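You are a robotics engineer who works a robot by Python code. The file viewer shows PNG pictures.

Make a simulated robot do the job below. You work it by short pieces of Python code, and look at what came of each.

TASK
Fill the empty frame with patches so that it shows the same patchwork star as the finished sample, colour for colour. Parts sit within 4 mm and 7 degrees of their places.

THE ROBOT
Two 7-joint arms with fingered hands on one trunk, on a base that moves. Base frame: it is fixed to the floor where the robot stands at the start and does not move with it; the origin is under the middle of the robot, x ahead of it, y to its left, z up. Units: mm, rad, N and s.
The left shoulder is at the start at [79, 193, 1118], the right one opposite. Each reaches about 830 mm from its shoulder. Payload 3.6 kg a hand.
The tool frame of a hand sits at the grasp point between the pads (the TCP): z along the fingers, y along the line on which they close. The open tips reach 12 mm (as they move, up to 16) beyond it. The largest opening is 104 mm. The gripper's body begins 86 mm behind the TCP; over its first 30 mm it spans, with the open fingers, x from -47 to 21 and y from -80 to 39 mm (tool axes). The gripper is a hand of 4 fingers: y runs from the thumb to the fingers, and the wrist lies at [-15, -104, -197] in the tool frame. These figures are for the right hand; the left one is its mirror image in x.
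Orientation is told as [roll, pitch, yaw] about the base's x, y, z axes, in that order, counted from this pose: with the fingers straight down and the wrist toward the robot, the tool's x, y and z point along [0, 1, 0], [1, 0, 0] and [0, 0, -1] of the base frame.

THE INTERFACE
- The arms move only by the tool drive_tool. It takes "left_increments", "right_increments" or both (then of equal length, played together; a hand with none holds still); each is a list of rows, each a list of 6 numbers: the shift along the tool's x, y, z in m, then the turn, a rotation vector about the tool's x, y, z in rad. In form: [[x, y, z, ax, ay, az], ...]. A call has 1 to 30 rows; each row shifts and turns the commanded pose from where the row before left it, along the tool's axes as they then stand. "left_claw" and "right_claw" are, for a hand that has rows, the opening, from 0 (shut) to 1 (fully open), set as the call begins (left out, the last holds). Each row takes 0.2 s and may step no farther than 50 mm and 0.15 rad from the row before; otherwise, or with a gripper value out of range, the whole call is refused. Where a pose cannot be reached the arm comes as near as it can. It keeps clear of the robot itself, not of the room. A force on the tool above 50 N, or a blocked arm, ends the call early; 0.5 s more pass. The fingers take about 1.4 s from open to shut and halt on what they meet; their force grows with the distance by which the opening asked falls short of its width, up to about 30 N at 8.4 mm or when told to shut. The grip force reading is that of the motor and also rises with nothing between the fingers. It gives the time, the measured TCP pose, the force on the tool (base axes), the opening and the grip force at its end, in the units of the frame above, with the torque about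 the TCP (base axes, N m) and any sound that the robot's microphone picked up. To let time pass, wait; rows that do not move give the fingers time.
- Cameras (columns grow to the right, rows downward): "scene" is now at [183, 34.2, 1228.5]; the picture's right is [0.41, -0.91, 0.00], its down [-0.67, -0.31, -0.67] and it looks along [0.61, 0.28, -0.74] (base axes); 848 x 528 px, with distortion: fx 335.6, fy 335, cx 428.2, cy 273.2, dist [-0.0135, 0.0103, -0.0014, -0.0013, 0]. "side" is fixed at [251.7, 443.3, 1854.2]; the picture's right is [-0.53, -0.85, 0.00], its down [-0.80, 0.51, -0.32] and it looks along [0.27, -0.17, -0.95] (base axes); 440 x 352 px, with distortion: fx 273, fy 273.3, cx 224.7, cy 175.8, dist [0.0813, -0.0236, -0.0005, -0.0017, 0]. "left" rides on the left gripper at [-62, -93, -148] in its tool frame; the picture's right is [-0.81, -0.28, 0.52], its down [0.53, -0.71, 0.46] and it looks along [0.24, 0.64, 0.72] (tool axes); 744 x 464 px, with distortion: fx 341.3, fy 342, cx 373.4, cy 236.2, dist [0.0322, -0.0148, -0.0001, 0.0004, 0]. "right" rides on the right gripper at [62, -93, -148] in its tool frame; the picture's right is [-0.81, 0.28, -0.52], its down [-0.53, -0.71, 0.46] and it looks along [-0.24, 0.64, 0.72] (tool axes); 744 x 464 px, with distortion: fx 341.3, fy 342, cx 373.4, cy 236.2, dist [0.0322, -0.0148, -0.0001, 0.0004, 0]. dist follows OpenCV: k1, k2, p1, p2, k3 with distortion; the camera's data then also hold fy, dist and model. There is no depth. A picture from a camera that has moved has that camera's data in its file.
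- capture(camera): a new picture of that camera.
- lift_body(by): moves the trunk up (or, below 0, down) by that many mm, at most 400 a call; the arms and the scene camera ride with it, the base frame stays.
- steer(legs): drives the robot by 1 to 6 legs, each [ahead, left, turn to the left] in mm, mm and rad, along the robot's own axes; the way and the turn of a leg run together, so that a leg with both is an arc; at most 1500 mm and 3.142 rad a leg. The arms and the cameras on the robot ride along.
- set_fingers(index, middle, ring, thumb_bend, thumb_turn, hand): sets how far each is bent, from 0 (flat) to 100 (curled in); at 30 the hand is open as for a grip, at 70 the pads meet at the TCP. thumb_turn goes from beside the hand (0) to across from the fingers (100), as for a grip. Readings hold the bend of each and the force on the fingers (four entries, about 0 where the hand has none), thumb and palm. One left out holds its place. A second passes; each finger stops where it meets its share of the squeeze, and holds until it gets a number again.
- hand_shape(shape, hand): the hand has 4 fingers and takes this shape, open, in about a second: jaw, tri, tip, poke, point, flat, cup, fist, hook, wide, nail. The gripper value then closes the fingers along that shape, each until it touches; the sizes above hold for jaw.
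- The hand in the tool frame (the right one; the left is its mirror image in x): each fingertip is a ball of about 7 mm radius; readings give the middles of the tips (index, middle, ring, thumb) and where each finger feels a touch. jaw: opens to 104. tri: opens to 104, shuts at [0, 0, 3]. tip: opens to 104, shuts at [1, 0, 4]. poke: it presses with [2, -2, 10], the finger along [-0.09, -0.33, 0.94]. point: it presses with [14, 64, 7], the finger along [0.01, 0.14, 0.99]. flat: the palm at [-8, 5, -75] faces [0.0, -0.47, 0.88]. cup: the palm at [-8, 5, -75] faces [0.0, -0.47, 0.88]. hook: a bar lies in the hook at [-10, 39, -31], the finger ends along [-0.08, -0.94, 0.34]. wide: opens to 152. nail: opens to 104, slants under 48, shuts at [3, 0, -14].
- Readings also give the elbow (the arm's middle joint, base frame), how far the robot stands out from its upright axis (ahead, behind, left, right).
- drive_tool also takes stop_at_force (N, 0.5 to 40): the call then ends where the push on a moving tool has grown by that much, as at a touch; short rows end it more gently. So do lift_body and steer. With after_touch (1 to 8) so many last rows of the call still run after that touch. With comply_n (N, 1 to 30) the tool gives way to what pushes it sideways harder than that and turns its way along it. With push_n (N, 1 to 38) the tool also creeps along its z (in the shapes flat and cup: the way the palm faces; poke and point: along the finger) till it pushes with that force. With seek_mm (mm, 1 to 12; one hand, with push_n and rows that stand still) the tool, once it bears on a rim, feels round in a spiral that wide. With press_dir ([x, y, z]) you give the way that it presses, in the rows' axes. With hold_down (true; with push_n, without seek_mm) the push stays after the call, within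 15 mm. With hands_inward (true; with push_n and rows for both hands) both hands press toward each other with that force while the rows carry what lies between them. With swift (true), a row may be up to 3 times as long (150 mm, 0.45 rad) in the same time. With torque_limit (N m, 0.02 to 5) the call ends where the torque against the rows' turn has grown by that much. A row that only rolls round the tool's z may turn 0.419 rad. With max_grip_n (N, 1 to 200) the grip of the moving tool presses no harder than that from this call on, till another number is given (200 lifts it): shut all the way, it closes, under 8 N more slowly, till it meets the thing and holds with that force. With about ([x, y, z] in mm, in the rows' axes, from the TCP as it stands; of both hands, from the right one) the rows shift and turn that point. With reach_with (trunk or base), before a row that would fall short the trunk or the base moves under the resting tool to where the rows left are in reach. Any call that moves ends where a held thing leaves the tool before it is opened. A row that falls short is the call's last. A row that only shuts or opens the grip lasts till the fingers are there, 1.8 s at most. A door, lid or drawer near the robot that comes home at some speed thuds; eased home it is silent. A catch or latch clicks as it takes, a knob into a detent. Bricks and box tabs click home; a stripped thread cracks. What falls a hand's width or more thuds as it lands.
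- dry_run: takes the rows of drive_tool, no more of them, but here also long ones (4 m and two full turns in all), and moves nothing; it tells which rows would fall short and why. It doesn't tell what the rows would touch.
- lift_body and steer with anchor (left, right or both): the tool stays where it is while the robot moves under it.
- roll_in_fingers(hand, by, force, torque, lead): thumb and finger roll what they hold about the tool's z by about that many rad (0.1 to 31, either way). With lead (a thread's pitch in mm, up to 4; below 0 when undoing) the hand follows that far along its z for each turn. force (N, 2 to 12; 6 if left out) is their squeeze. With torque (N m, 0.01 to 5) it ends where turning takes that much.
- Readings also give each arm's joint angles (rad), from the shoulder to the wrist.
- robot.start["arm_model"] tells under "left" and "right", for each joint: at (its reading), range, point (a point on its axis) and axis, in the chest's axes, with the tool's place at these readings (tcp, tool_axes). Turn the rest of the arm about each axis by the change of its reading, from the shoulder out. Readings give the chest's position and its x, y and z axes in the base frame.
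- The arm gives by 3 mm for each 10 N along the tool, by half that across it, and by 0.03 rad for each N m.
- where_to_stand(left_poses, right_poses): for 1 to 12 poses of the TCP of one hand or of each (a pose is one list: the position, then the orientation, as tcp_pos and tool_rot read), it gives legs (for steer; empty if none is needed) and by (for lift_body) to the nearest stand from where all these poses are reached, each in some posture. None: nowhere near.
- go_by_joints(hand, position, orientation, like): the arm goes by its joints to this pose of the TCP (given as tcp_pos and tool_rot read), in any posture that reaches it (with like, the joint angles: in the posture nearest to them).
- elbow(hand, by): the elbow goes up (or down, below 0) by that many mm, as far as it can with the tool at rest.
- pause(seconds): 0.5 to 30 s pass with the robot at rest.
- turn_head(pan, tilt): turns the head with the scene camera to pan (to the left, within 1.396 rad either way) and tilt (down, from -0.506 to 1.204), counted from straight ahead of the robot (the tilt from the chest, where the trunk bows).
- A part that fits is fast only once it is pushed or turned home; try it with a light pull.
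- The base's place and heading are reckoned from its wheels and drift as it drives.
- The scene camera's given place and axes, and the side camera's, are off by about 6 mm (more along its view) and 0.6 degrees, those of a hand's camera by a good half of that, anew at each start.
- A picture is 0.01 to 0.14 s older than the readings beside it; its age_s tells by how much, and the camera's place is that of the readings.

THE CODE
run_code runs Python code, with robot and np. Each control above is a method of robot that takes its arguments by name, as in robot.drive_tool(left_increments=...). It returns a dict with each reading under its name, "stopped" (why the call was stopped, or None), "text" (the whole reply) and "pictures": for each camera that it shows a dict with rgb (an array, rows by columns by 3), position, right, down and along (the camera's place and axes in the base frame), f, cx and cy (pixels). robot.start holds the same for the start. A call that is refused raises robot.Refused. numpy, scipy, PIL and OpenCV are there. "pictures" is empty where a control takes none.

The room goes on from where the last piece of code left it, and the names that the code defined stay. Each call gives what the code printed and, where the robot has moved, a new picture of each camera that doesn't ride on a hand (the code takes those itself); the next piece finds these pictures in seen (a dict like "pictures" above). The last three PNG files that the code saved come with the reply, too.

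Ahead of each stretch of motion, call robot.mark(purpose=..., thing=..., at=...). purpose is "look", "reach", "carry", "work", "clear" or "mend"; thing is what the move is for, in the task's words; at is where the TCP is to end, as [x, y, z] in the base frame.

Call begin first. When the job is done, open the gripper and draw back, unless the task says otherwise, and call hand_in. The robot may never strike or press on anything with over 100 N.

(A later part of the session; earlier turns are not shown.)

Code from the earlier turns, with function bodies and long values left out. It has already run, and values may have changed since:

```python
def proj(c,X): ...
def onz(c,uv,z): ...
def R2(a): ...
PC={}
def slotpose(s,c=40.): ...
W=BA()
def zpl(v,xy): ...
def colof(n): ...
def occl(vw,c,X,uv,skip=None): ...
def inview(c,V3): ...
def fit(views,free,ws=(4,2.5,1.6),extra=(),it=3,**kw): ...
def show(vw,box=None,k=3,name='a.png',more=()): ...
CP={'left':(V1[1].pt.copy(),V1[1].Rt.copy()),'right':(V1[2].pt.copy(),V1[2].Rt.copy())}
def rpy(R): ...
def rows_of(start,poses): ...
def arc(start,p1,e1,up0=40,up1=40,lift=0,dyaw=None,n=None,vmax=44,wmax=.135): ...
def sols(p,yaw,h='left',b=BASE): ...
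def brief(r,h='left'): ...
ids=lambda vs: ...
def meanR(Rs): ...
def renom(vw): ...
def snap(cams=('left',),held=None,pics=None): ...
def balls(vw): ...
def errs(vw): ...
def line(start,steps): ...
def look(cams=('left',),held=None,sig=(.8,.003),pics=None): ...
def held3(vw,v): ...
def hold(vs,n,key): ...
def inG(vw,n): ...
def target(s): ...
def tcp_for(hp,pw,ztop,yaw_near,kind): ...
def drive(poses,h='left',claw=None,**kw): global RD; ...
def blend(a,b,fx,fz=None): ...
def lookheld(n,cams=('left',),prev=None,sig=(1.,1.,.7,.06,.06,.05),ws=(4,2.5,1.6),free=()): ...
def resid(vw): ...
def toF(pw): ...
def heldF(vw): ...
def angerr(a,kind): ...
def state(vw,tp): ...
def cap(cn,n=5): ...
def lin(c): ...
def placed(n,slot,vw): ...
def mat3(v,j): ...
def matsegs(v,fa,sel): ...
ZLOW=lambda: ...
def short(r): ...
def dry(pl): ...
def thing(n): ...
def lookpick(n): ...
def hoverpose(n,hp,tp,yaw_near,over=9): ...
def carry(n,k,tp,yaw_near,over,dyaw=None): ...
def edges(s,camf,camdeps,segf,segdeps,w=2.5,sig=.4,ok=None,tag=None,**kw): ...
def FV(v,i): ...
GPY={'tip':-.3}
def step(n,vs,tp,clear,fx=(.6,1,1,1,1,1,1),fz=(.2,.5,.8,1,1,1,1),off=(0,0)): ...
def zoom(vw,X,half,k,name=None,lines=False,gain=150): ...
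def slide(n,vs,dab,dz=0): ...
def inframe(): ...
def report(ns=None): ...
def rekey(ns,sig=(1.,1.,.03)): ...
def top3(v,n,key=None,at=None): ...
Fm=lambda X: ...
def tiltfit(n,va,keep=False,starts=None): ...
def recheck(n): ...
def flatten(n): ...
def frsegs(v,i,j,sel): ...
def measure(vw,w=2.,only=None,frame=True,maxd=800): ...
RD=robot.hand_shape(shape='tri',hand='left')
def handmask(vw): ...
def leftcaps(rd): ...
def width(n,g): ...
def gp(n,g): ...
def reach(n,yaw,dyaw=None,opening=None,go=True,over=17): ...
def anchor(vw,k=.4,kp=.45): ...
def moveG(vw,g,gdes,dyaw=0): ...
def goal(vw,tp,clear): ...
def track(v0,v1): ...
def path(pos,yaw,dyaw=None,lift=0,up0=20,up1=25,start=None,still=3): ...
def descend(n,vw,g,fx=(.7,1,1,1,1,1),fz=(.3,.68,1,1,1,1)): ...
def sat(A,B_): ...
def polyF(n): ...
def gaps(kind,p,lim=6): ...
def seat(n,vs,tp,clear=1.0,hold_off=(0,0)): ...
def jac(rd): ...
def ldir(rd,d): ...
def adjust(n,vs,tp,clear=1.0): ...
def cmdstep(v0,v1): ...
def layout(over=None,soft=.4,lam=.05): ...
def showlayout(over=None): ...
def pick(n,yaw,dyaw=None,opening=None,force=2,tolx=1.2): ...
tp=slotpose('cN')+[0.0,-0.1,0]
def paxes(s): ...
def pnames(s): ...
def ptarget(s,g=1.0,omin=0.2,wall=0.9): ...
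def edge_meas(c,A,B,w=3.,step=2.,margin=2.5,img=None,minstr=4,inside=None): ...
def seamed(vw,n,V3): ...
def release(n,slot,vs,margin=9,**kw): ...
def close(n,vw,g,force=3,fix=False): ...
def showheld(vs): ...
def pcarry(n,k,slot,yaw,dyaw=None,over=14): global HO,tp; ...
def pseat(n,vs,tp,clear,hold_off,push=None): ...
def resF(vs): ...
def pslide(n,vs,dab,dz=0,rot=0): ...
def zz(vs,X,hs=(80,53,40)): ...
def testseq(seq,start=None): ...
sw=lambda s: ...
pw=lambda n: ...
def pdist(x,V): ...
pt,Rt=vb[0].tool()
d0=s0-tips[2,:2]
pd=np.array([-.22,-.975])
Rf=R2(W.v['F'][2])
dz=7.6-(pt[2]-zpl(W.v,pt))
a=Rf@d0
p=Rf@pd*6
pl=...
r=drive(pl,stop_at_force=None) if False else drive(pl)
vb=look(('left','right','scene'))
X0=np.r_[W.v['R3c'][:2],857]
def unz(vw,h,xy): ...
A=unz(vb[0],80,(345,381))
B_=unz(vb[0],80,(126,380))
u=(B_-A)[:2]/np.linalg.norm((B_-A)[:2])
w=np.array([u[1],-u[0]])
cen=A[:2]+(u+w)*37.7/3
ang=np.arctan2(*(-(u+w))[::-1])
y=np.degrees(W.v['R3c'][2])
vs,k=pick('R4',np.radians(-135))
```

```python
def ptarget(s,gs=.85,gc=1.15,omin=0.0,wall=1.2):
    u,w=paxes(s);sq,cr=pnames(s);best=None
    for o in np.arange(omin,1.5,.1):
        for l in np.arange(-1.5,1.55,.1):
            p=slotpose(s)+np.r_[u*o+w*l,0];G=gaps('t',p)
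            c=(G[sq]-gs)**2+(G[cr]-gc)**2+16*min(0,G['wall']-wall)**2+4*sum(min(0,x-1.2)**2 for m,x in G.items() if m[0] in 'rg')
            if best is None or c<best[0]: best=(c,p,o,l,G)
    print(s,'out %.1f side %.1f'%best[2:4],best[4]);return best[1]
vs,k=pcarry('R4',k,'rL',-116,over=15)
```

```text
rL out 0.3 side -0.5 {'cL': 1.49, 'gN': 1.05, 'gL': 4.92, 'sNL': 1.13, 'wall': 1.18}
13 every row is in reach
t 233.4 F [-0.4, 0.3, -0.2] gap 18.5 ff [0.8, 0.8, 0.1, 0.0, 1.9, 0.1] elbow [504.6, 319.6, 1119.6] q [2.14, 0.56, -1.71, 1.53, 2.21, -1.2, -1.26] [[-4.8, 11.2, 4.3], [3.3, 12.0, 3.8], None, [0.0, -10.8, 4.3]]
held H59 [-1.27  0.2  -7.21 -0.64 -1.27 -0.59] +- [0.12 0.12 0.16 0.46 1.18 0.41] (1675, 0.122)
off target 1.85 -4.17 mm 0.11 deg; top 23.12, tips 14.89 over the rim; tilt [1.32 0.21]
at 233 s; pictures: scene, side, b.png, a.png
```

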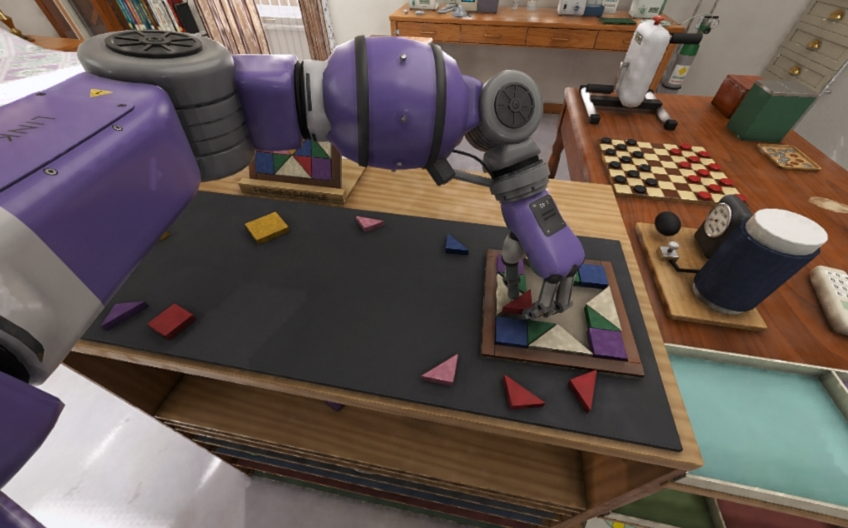

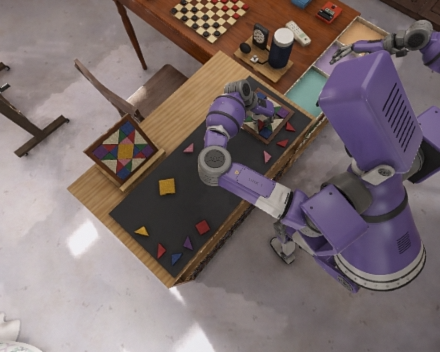

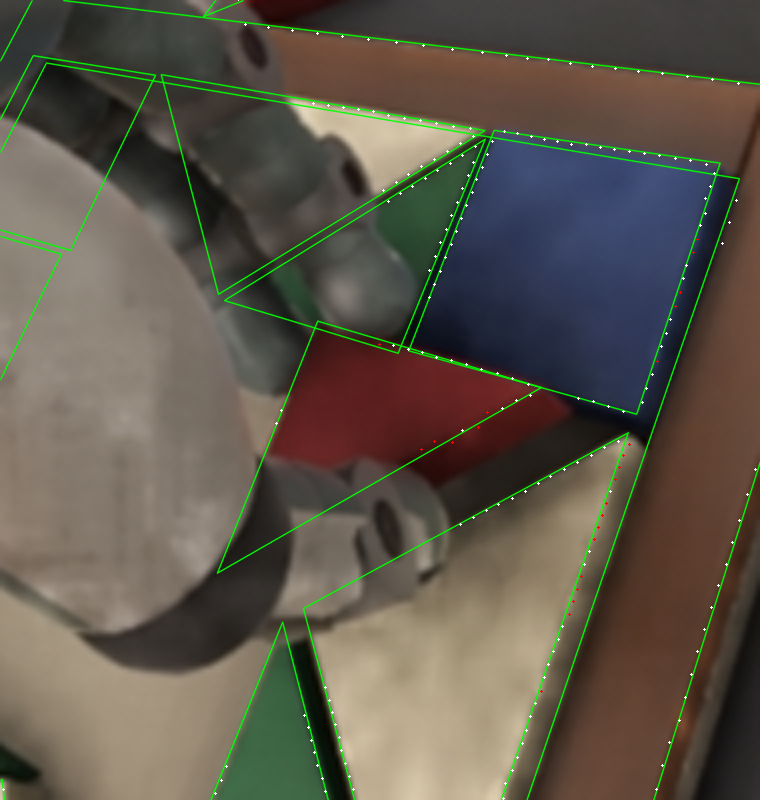

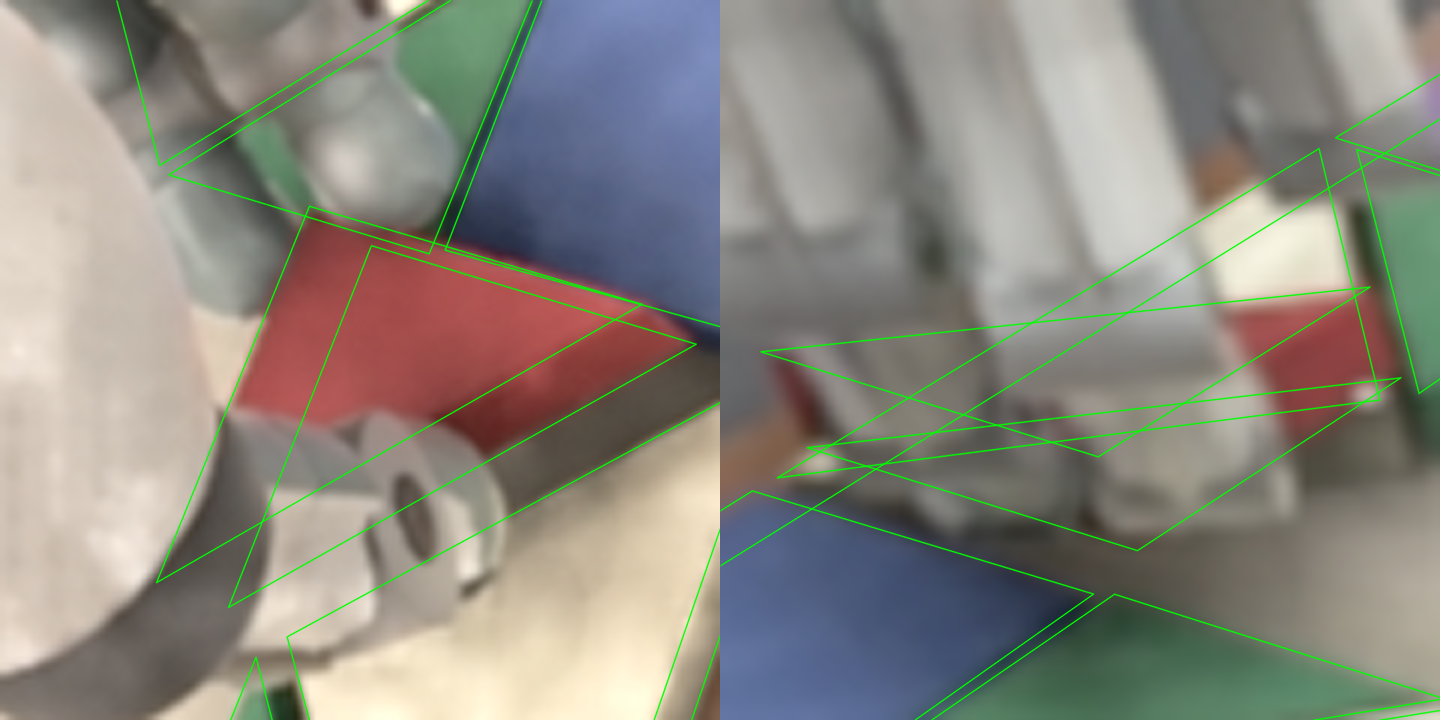

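```python
print(gaps('t',tp+np.r_[HO*.9,0]))
vs,k,e,zl=pseat('R4',vs,tp,6.3,HO*.9)
```

```text
{'cL': 3.01, 'gN': 1.72, 'gL': 3.19, 'sNL': 2.57, 'wall': 4.78}
off target 1.85 -4.17 mm 0.11 deg; top 23.12, tips 14.89 over the rim; tilt [1.32 0.21]
t 234.9 F [0.0, -0.8, 0.8] gap 19.4 ff [1.1, 0.9, 0.1, 0.0, 2.2, 0.0] elbow [503.5, 323.5, 1114.8] q [2.12, 0.58, -1.71, 1.55, 2.19, -1.18, -1.26] [[-4.5, 12.1, 3.6], [4.2, 11.5, 4.6], None, [-0.9, -12.8, 5.5]]
held H60 [-1.18 -0.05 -6.99  0.1  -1.25  0.23] +- [0.12 0.12 0.16 0.47 1.19 0.42] (1597, 0.11)
  asked [-2.8   3.51 -8.65] off command [-0.38  0.13 -0.77] [-0.8   0.74  1.15]
NOW off target -0.56 0.35 mm 0.92 deg; top 13.98, tips 5.54 over the rim; tilt [0.8 0.8]
C4 cL off 0.04 0.91 mm -0.4 deg | G1 gN off 1.00 0.27 mm -1.0 deg | Bs1 sNL off -0.54 1.05 mm 1.0 deg | 
gaps {'cL': 1.59, 'gN': 1.81, 'gL': 5.71, 'sNL': 0.68, 'wall': 1.04}
at 235 s; pictures: scene, side, a.png
```

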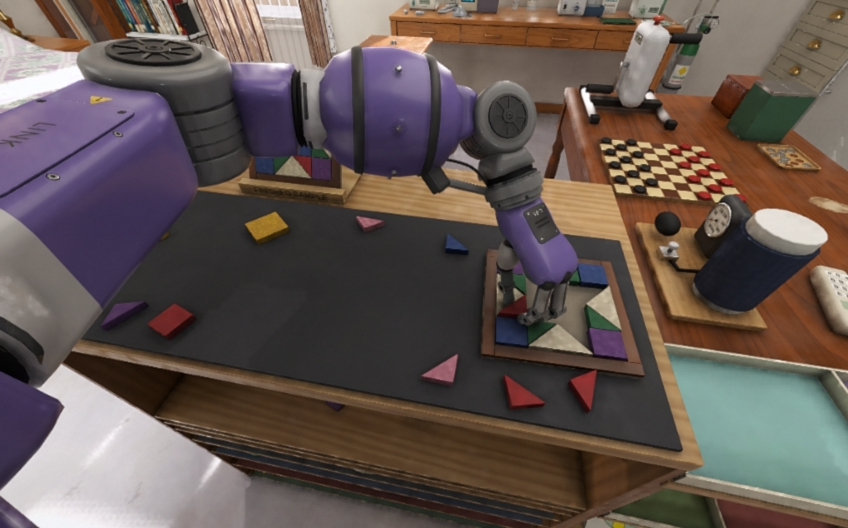

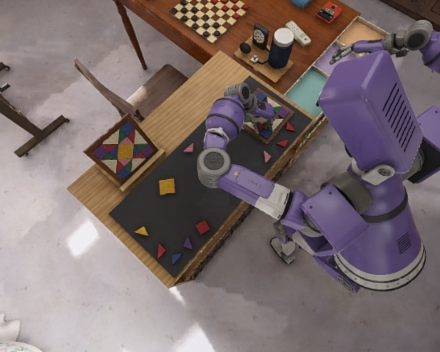

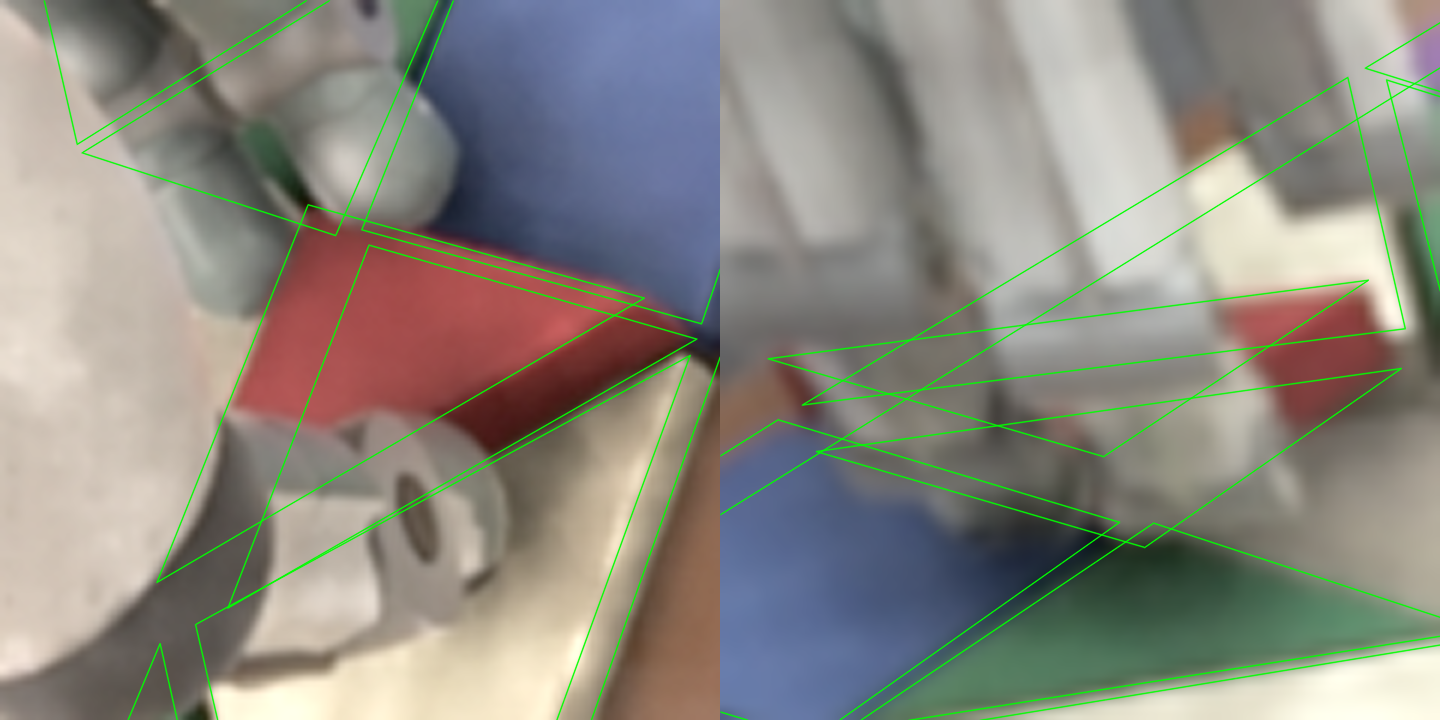

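```python
va=release('R4','rL',vs)
```

```text
t 237.2 F [-0.3, 0.2, 0.6] gap 30.6 ff [0.0, 0.1, 0.0, 0.1, 0.0, 0.0] elbow [500.9, 326.3, 1130.8] q [2.19, 0.58, -1.72, 1.57, 2.23, -1.2, -1.24]
(1719, 0.103)
drop moved it [ 0.8  -0.65] hand axes [-0.1   1.03] -0.3 deg sd [0.09 0.09 0.28]
C4 cL off -0.07 0.76 mm -0.1 deg | G1 gN off 0.75 0.20 mm -0.5 deg | G3 gL off 1.17 -1.83 mm 0.3 deg | Bs1 sNL off -0.72 0.69 mm 0.8 deg | R4 rL off -0.26 0.00 mm 0.7 deg |
at 237 s; pictures: scene, side, a.png
```

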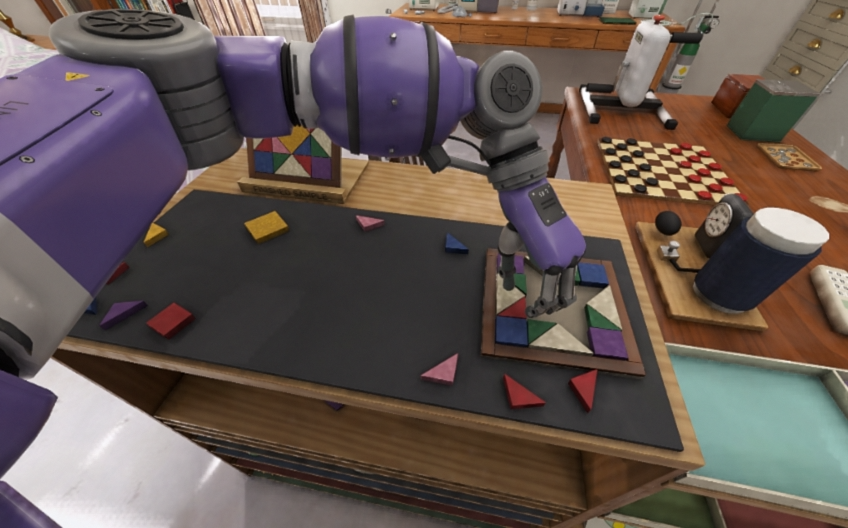

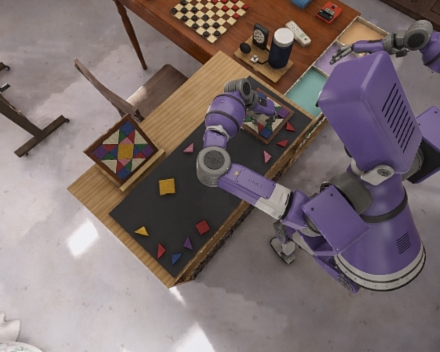

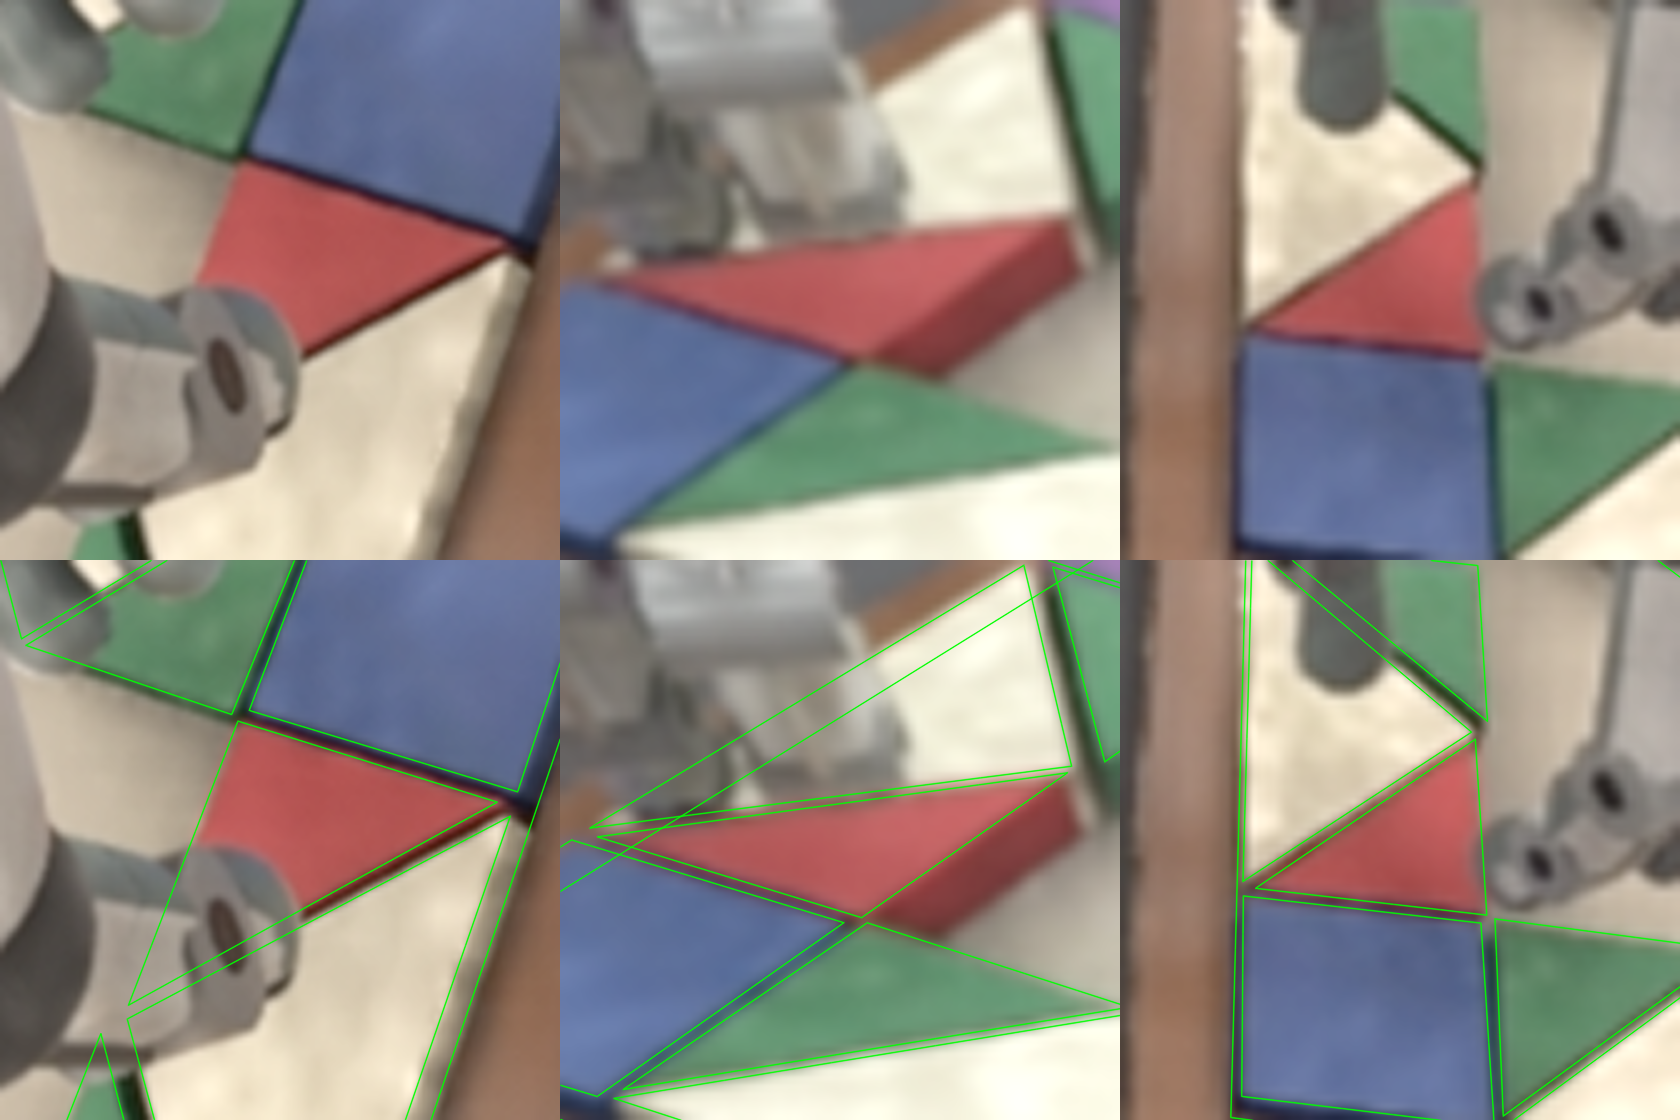

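```python
vs,k=pick('R2',np.radians(167))
```

```text
16 every row is in reach
t 240.5 F [-0.5, -0.1, 0.1] gap 33.1 ff [0.0, 0.0, 0.0, 0.0, 0.0, 0.1] elbow [542.6, 226.9, 1116.9] q [2.12, 0.24, -1.7, 1.64, 2.14, -1.72, -2.01] [[-7.6, 23.9, 4.1], [8.8, 23.8, 3.3], [24.5, -7.2, -56.3], [-0.1, -23.9, 3.0]]
R2 in hand axes [  0.19   1.02 -24.49] turn -0.2 (423, 0.199) sd [0.02 0.04 0.06]
true-cmd [1.15 0.92 0.49] [ 6.48 -1.25 -0.9 ] | true-read [ 1.   -0.09  0.82] [ 7.48 -3.25 -2.65] | true-cam [-0.39  0.38  1.28] [ 8.2  -1.51 -1.54]
t 241.8 F [0.6, -0.2, 0.4] gap 33.1 ff [0.0, 0.1, 0.1, 0.0, 0.1, 0.1] elbow [543.5, 224.8, 1108.6] q [2.09, 0.23, -1.71, 1.63, 2.11, -1.71, -2.02]
R2 in hand axes [ 0.85 -0.66 -7.22] turn -0.1 (446, 0.208) sd [0.02 0.03 0.05]
  asked [ -0.75  -0.17 -17.22] off command [ 1.69 -1.25  0.23] [1.25 3.63 1.15]
  miss [ 1.84 -0.86 -0.22]
t 243.1 F [-0.4, 0.5, 0.0] gap 18.3 ff [0.7, 0.9, 0.0, 0.0, 1.8, 0.1] elbow [543.5, 224.8, 1108.6] q [2.09, 0.23, -1.71, 1.63, 2.11, -1.71, -2.02] [[-9.2, 16.3, 3.8], [8.4, 15.3, 4.0], [24.9, -7.2, -58.5], [-0.3, -18.4, 3.5]] [[-4.0, 12.0, 3.6], [4.5, 9.6, 3.8], None, [-0.7, -12.1, 3.6]]
held H61 [-2.16 -0.48 -7.2   0.18  0.05  0.5 ] +- [0.19 0.13 0.24 0.42 0.44 0.44] (431, 0.194)
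at 243 s; pictures: scene, side, b.png
```

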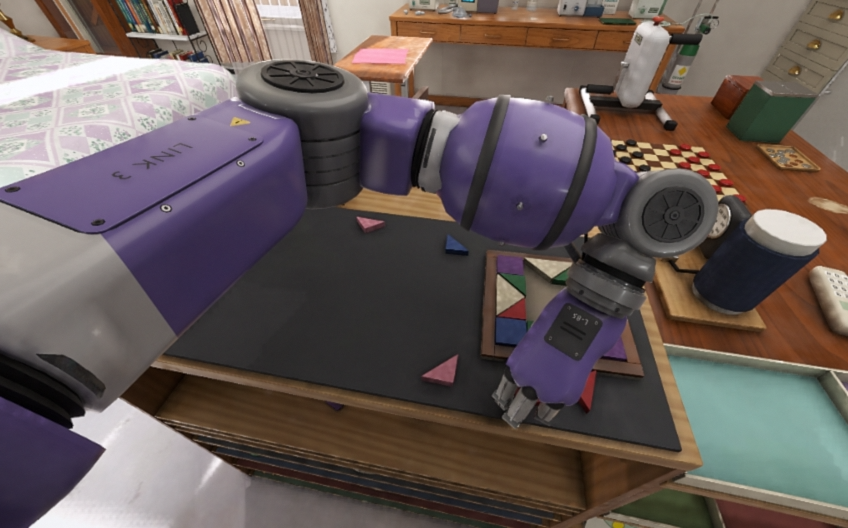

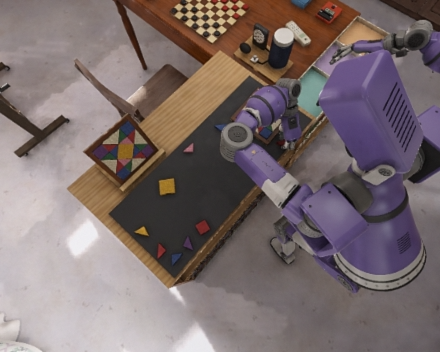

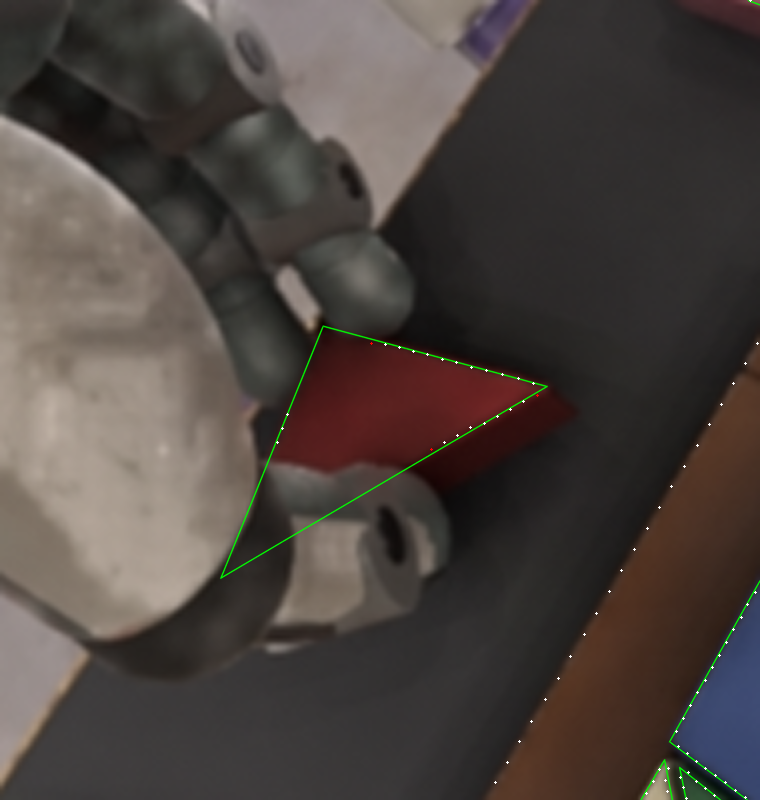

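```python
vs,k=pcarry('R2',k,'rN',-26,dyaw=np.radians(167),over=15)
if vs: print(gaps('t',tp+np.r_[HO*.9,0]))
```

```text
rN out 0.0 side 0.7 {'cN': 0.95, 'gN': 1.96, 'gR': 2.66, 'sNR': 0.76, 'wall': 1.48}
28 every row is in reach
t 248.8 F [0.3, 0.0, -0.1] gap 19.0 ff [0.7, 1.0, 0.0, 0.0, 1.3, 0.0] elbow [516.1, 266.7, 1207.8] q [2.47, 0.36, -2.05, 2.04, 1.0, -0.9, 1.44] [[-3.5, 12.1, 3.8], [3.9, 10.6, 4.0], None, [0.4, -12.3, 5.2]]
held H62 [-1.87 -0.34 -7.73 -0.84 -0.96  0.93] +- [0.13 0.12 0.17 0.49 0.97 0.32] (1567, 0.122)
off target 3.05 1.11 mm 0.52 deg; top 23.52, tips 15.81 over the rim; tilt [-0.03  1.02]
{'cN': 2.47, 'gN': 2.75, 'gR': 4.08, 'sNR': 2.2, 'wall': 5.08}
at 249 s; pictures: scene, side, b.png, a.png
```

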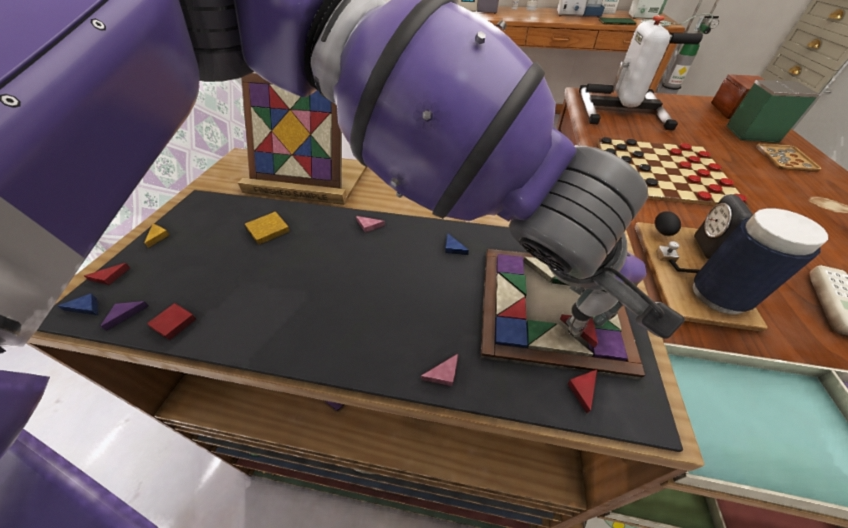

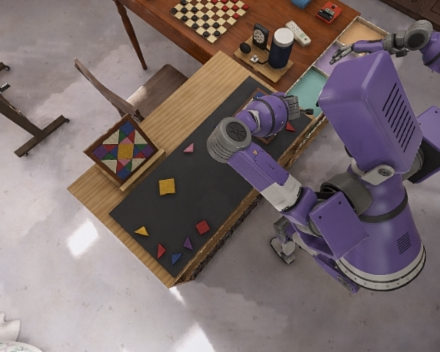

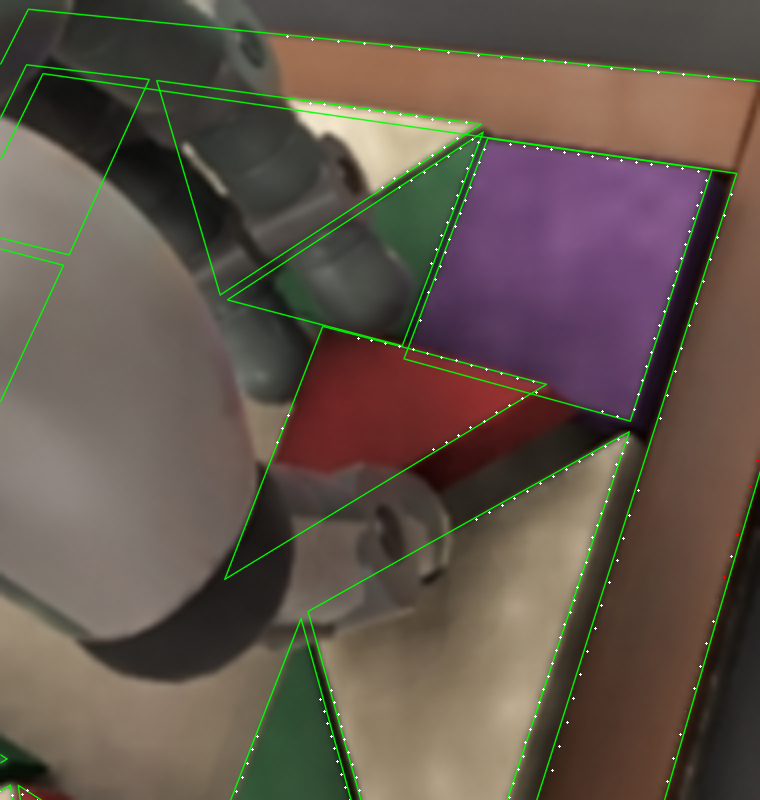

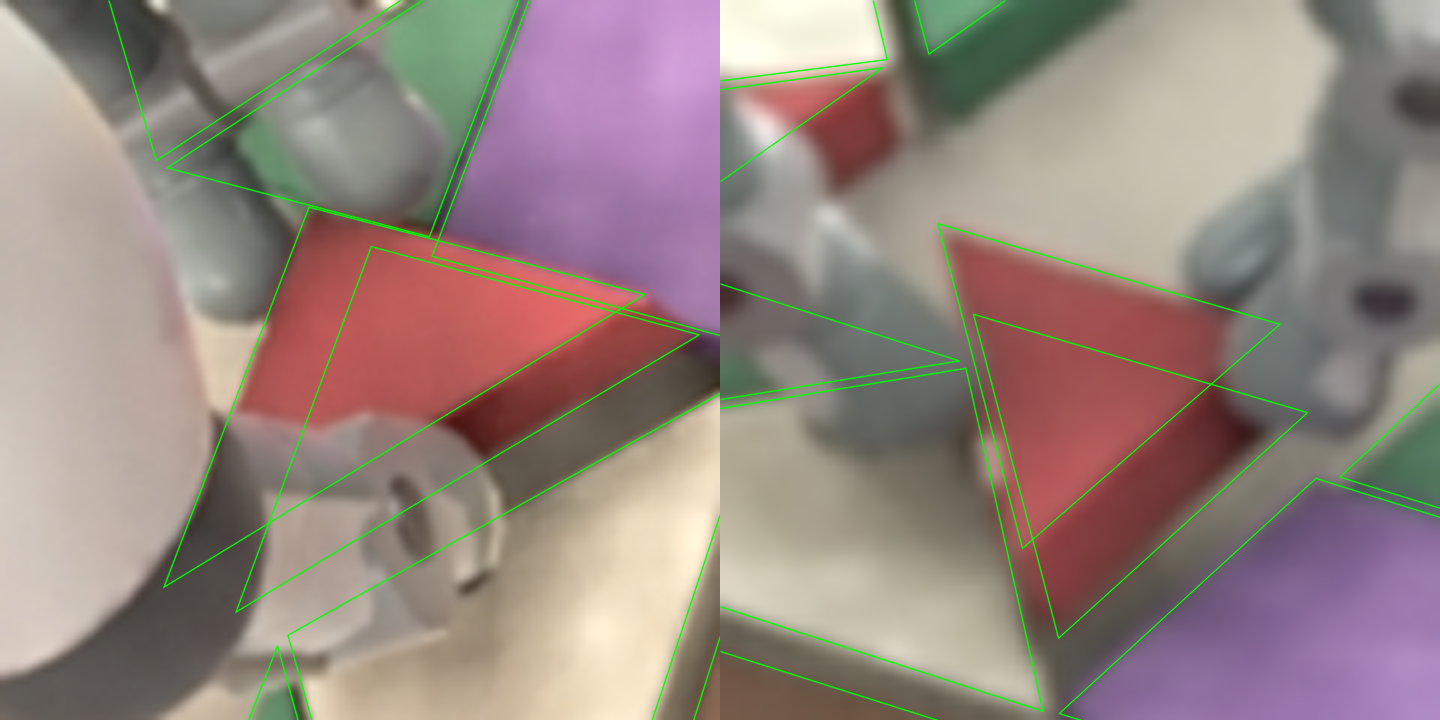

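```python
print(RD['time'] if 'time' in RD else '', PC['R2']['at'], k, tp, HO)
vs,k,e,zl=pseat('R2',vs,tp+[-.15,-.1,0],6.3,HO*.9)
```

```text
248.8 hand H62 [-53.33 -25.97  -0.79] [4.  1.6]
off target 3.20 1.21 mm 0.52 deg; top 23.52, tips 15.81 over the rim; tilt [-0.03  1.02]
t 250.3 F [0.6, -0.5, -0.1] gap 19.1 ff [0.7, 1.2, 0.0, 0.1, 1.5, 0.1] elbow [518.4, 263.0, 1199.4] q [2.44, 0.36, -2.06, 2.05, 0.96, -0.91, 1.45] [[-4.0, 12.0, 3.5], [4.3, 9.8, 4.0], None, [0.3, -11.7, 4.9]]
held H63 [-1.77 -0.28 -7.72 -1.03 -1.62  0.29] +- [0.13 0.12 0.17 0.51 1.02 0.34] (1426, 0.112)
  asked [-3.23 -2.62 -9.06] off command [-1.07  0.69 -0.39] [1.96 1.35 2.19]
NOW off target -0.68 0.96 mm -0.56 deg; top 13.63, tips 5.90 over the rim; tilt [-0.4   1.64]
C2 cN off -0.35 1.12 mm -0.8 deg | G1 gN off 0.90 0.35 mm -0.2 deg | Ps2 sNR off -0.15 1.65 mm 0.4 deg | 
gaps {'cN': 0.54, 'gN': 2.19, 'gR': 3.41, 'sNR': 1.02, 'wall': 0.54}
at 250 s; pictures: scene, side, a.png
```

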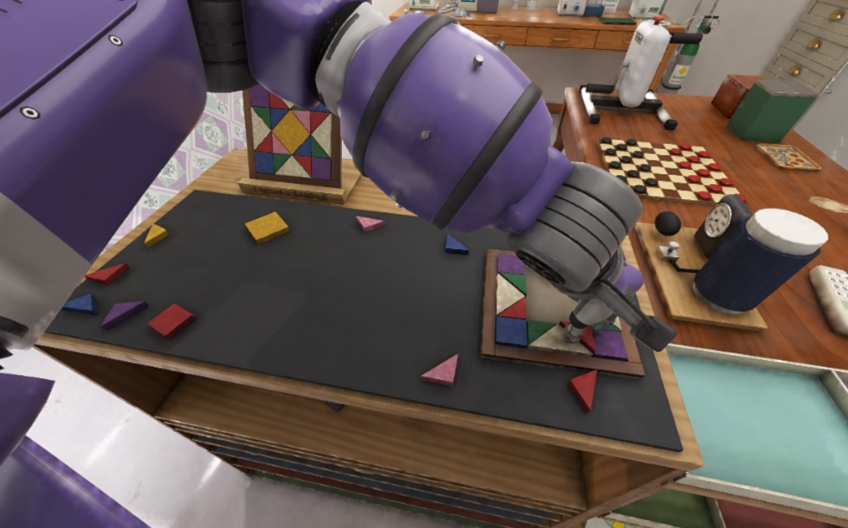

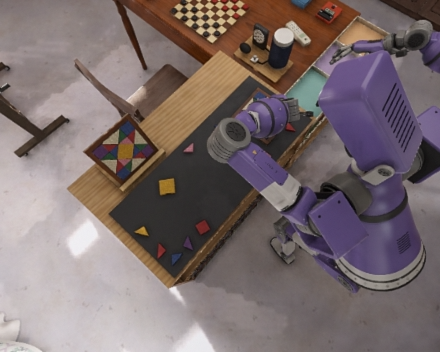

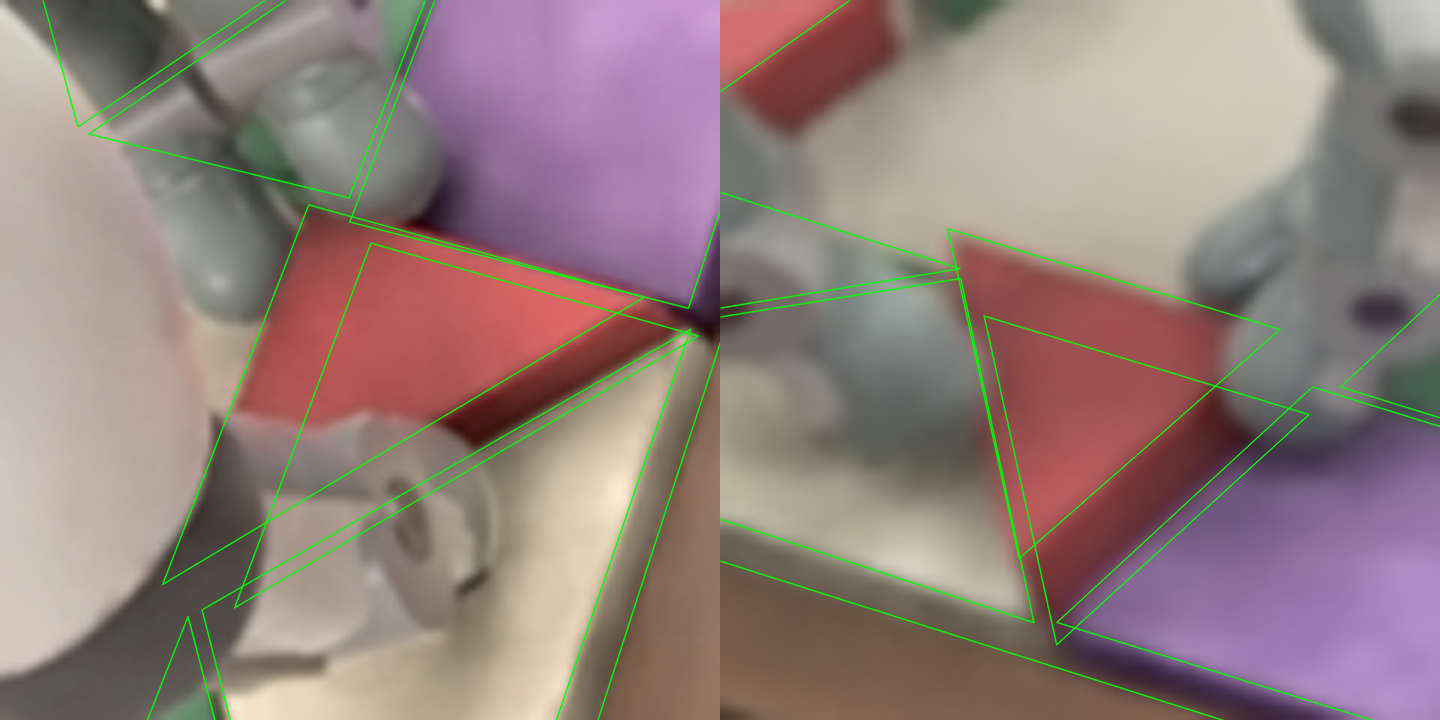

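```python
va=release('R2','rN',vs)
```

```text
t 252.6 F [-0.8, 0.4, -0.2] gap 29.8 ff [0.0, 0.0, 0.0, 0.1, 0.0, 0.0] elbow [512.8, 269.1, 1212.7] q [2.49, 0.37, -2.02, 2.05, 1.05, -0.92, 1.41]
(1571, 0.112)
drop moved it [ 1.03 -0.56] hand axes [1.12 0.35] 1.4 deg sd [0.08 0.08 0.26]
C2 cN off -0.34 1.21 mm -0.4 deg | G1 gN off 0.78 0.38 mm -0.2 deg | G2 gR off -0.07 -0.81 mm -0.7 deg | Ps2 sNR off -0.15 1.26 mm 0.3 deg | R2 rN off 0.21 1.00 mm 0.8 deg |
at 253 s; pictures: scene, side, a.png
```

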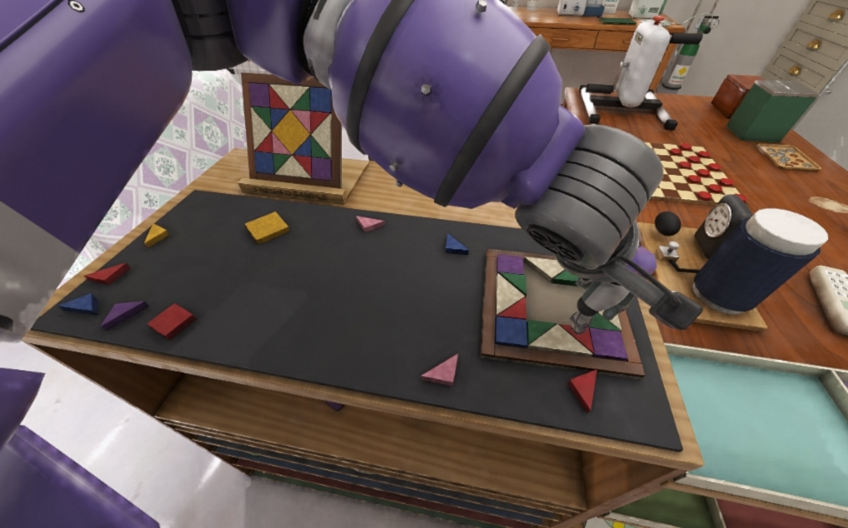

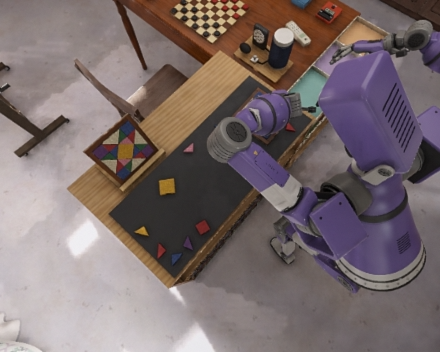

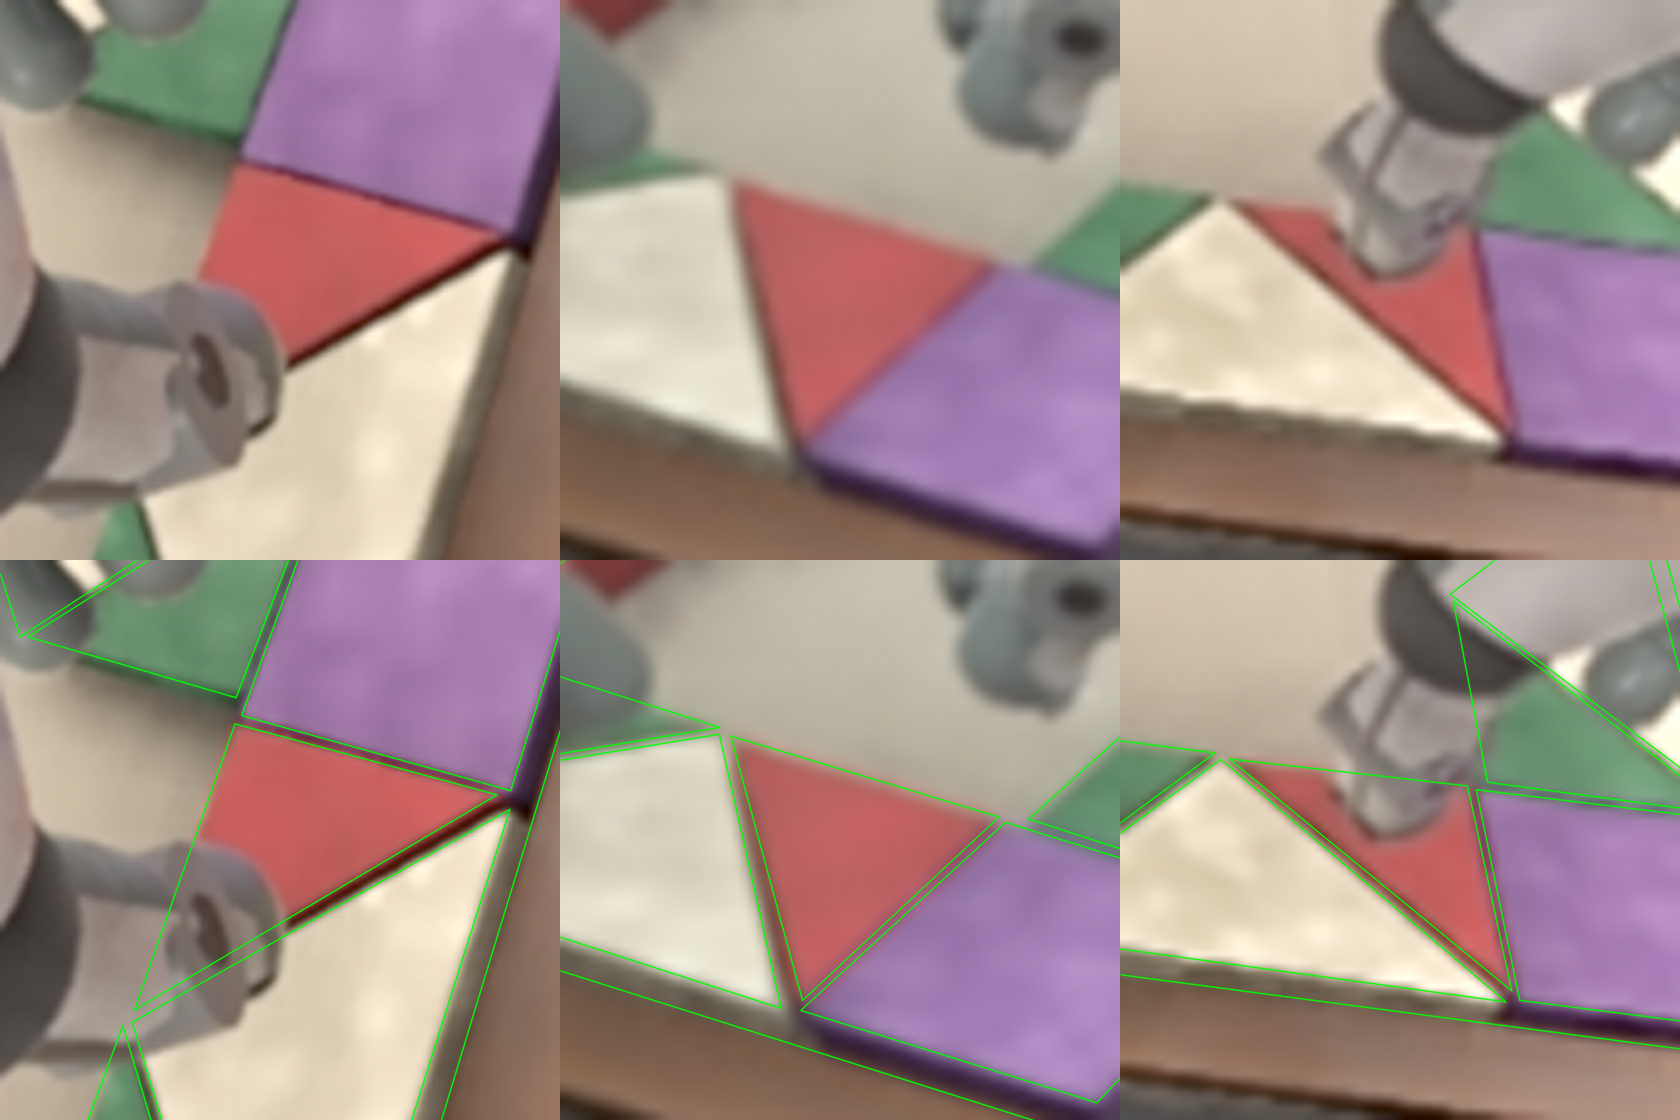

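```python
gy0=GPY['tri'];GPY['tri']=-2.2
o=reach('R3',np.radians(92),opening=34,over=14)
if o:
    vw,g=o;pt,Rt=vw.tool();print(Fm(pt+np.array(RD['left_fingertips'])[[0,1,3]]@Rt.T),polyF('R3'));show(vw,(250,170,520,420),3,'b.png')
```

```text
21 every row is in reach
t 257.0 F [0.6, 0.0, 0.7] gap 33.4 ff [0.1, 0.0, 0.1, 0.1, 0.0, 0.1] elbow [495.6, 46.2, 1245.7] q [2.66, -0.36, -2.23, 1.52, 2.19, -1.51, 3.01] [[-8.6, 24.4, 4.8], [7.7, 24.0, 3.8], [24.6, -6.9, -54.6], [0.7, -25.0, 3.2]]
R3 in hand axes [ -0.24  -3.4  -20.87] turn 0.4 (1161, 0.215) sd [0.02 0.03 0.06]
true-cmd [-1.41 -0.56 -0.14] [-1.44  2.55 -5.12] | true-read [ 1.18 -0.29  0.74] [ 2.56  1.55 -0.81] | true-cam [-0.59 -1.37 -0.05] [ 1.07  3.37 -0.36]
[[-107.67   -2.6    15.68]
 [-123.37    1.82   16.66]
 [-131.1   -47.07   17.35]] [[-114.75   -7.57]
 [-148.08  -25.5 ]
 [ -96.82  -40.9 ]]
at 257 s; pictures: scene, side, b.png
```

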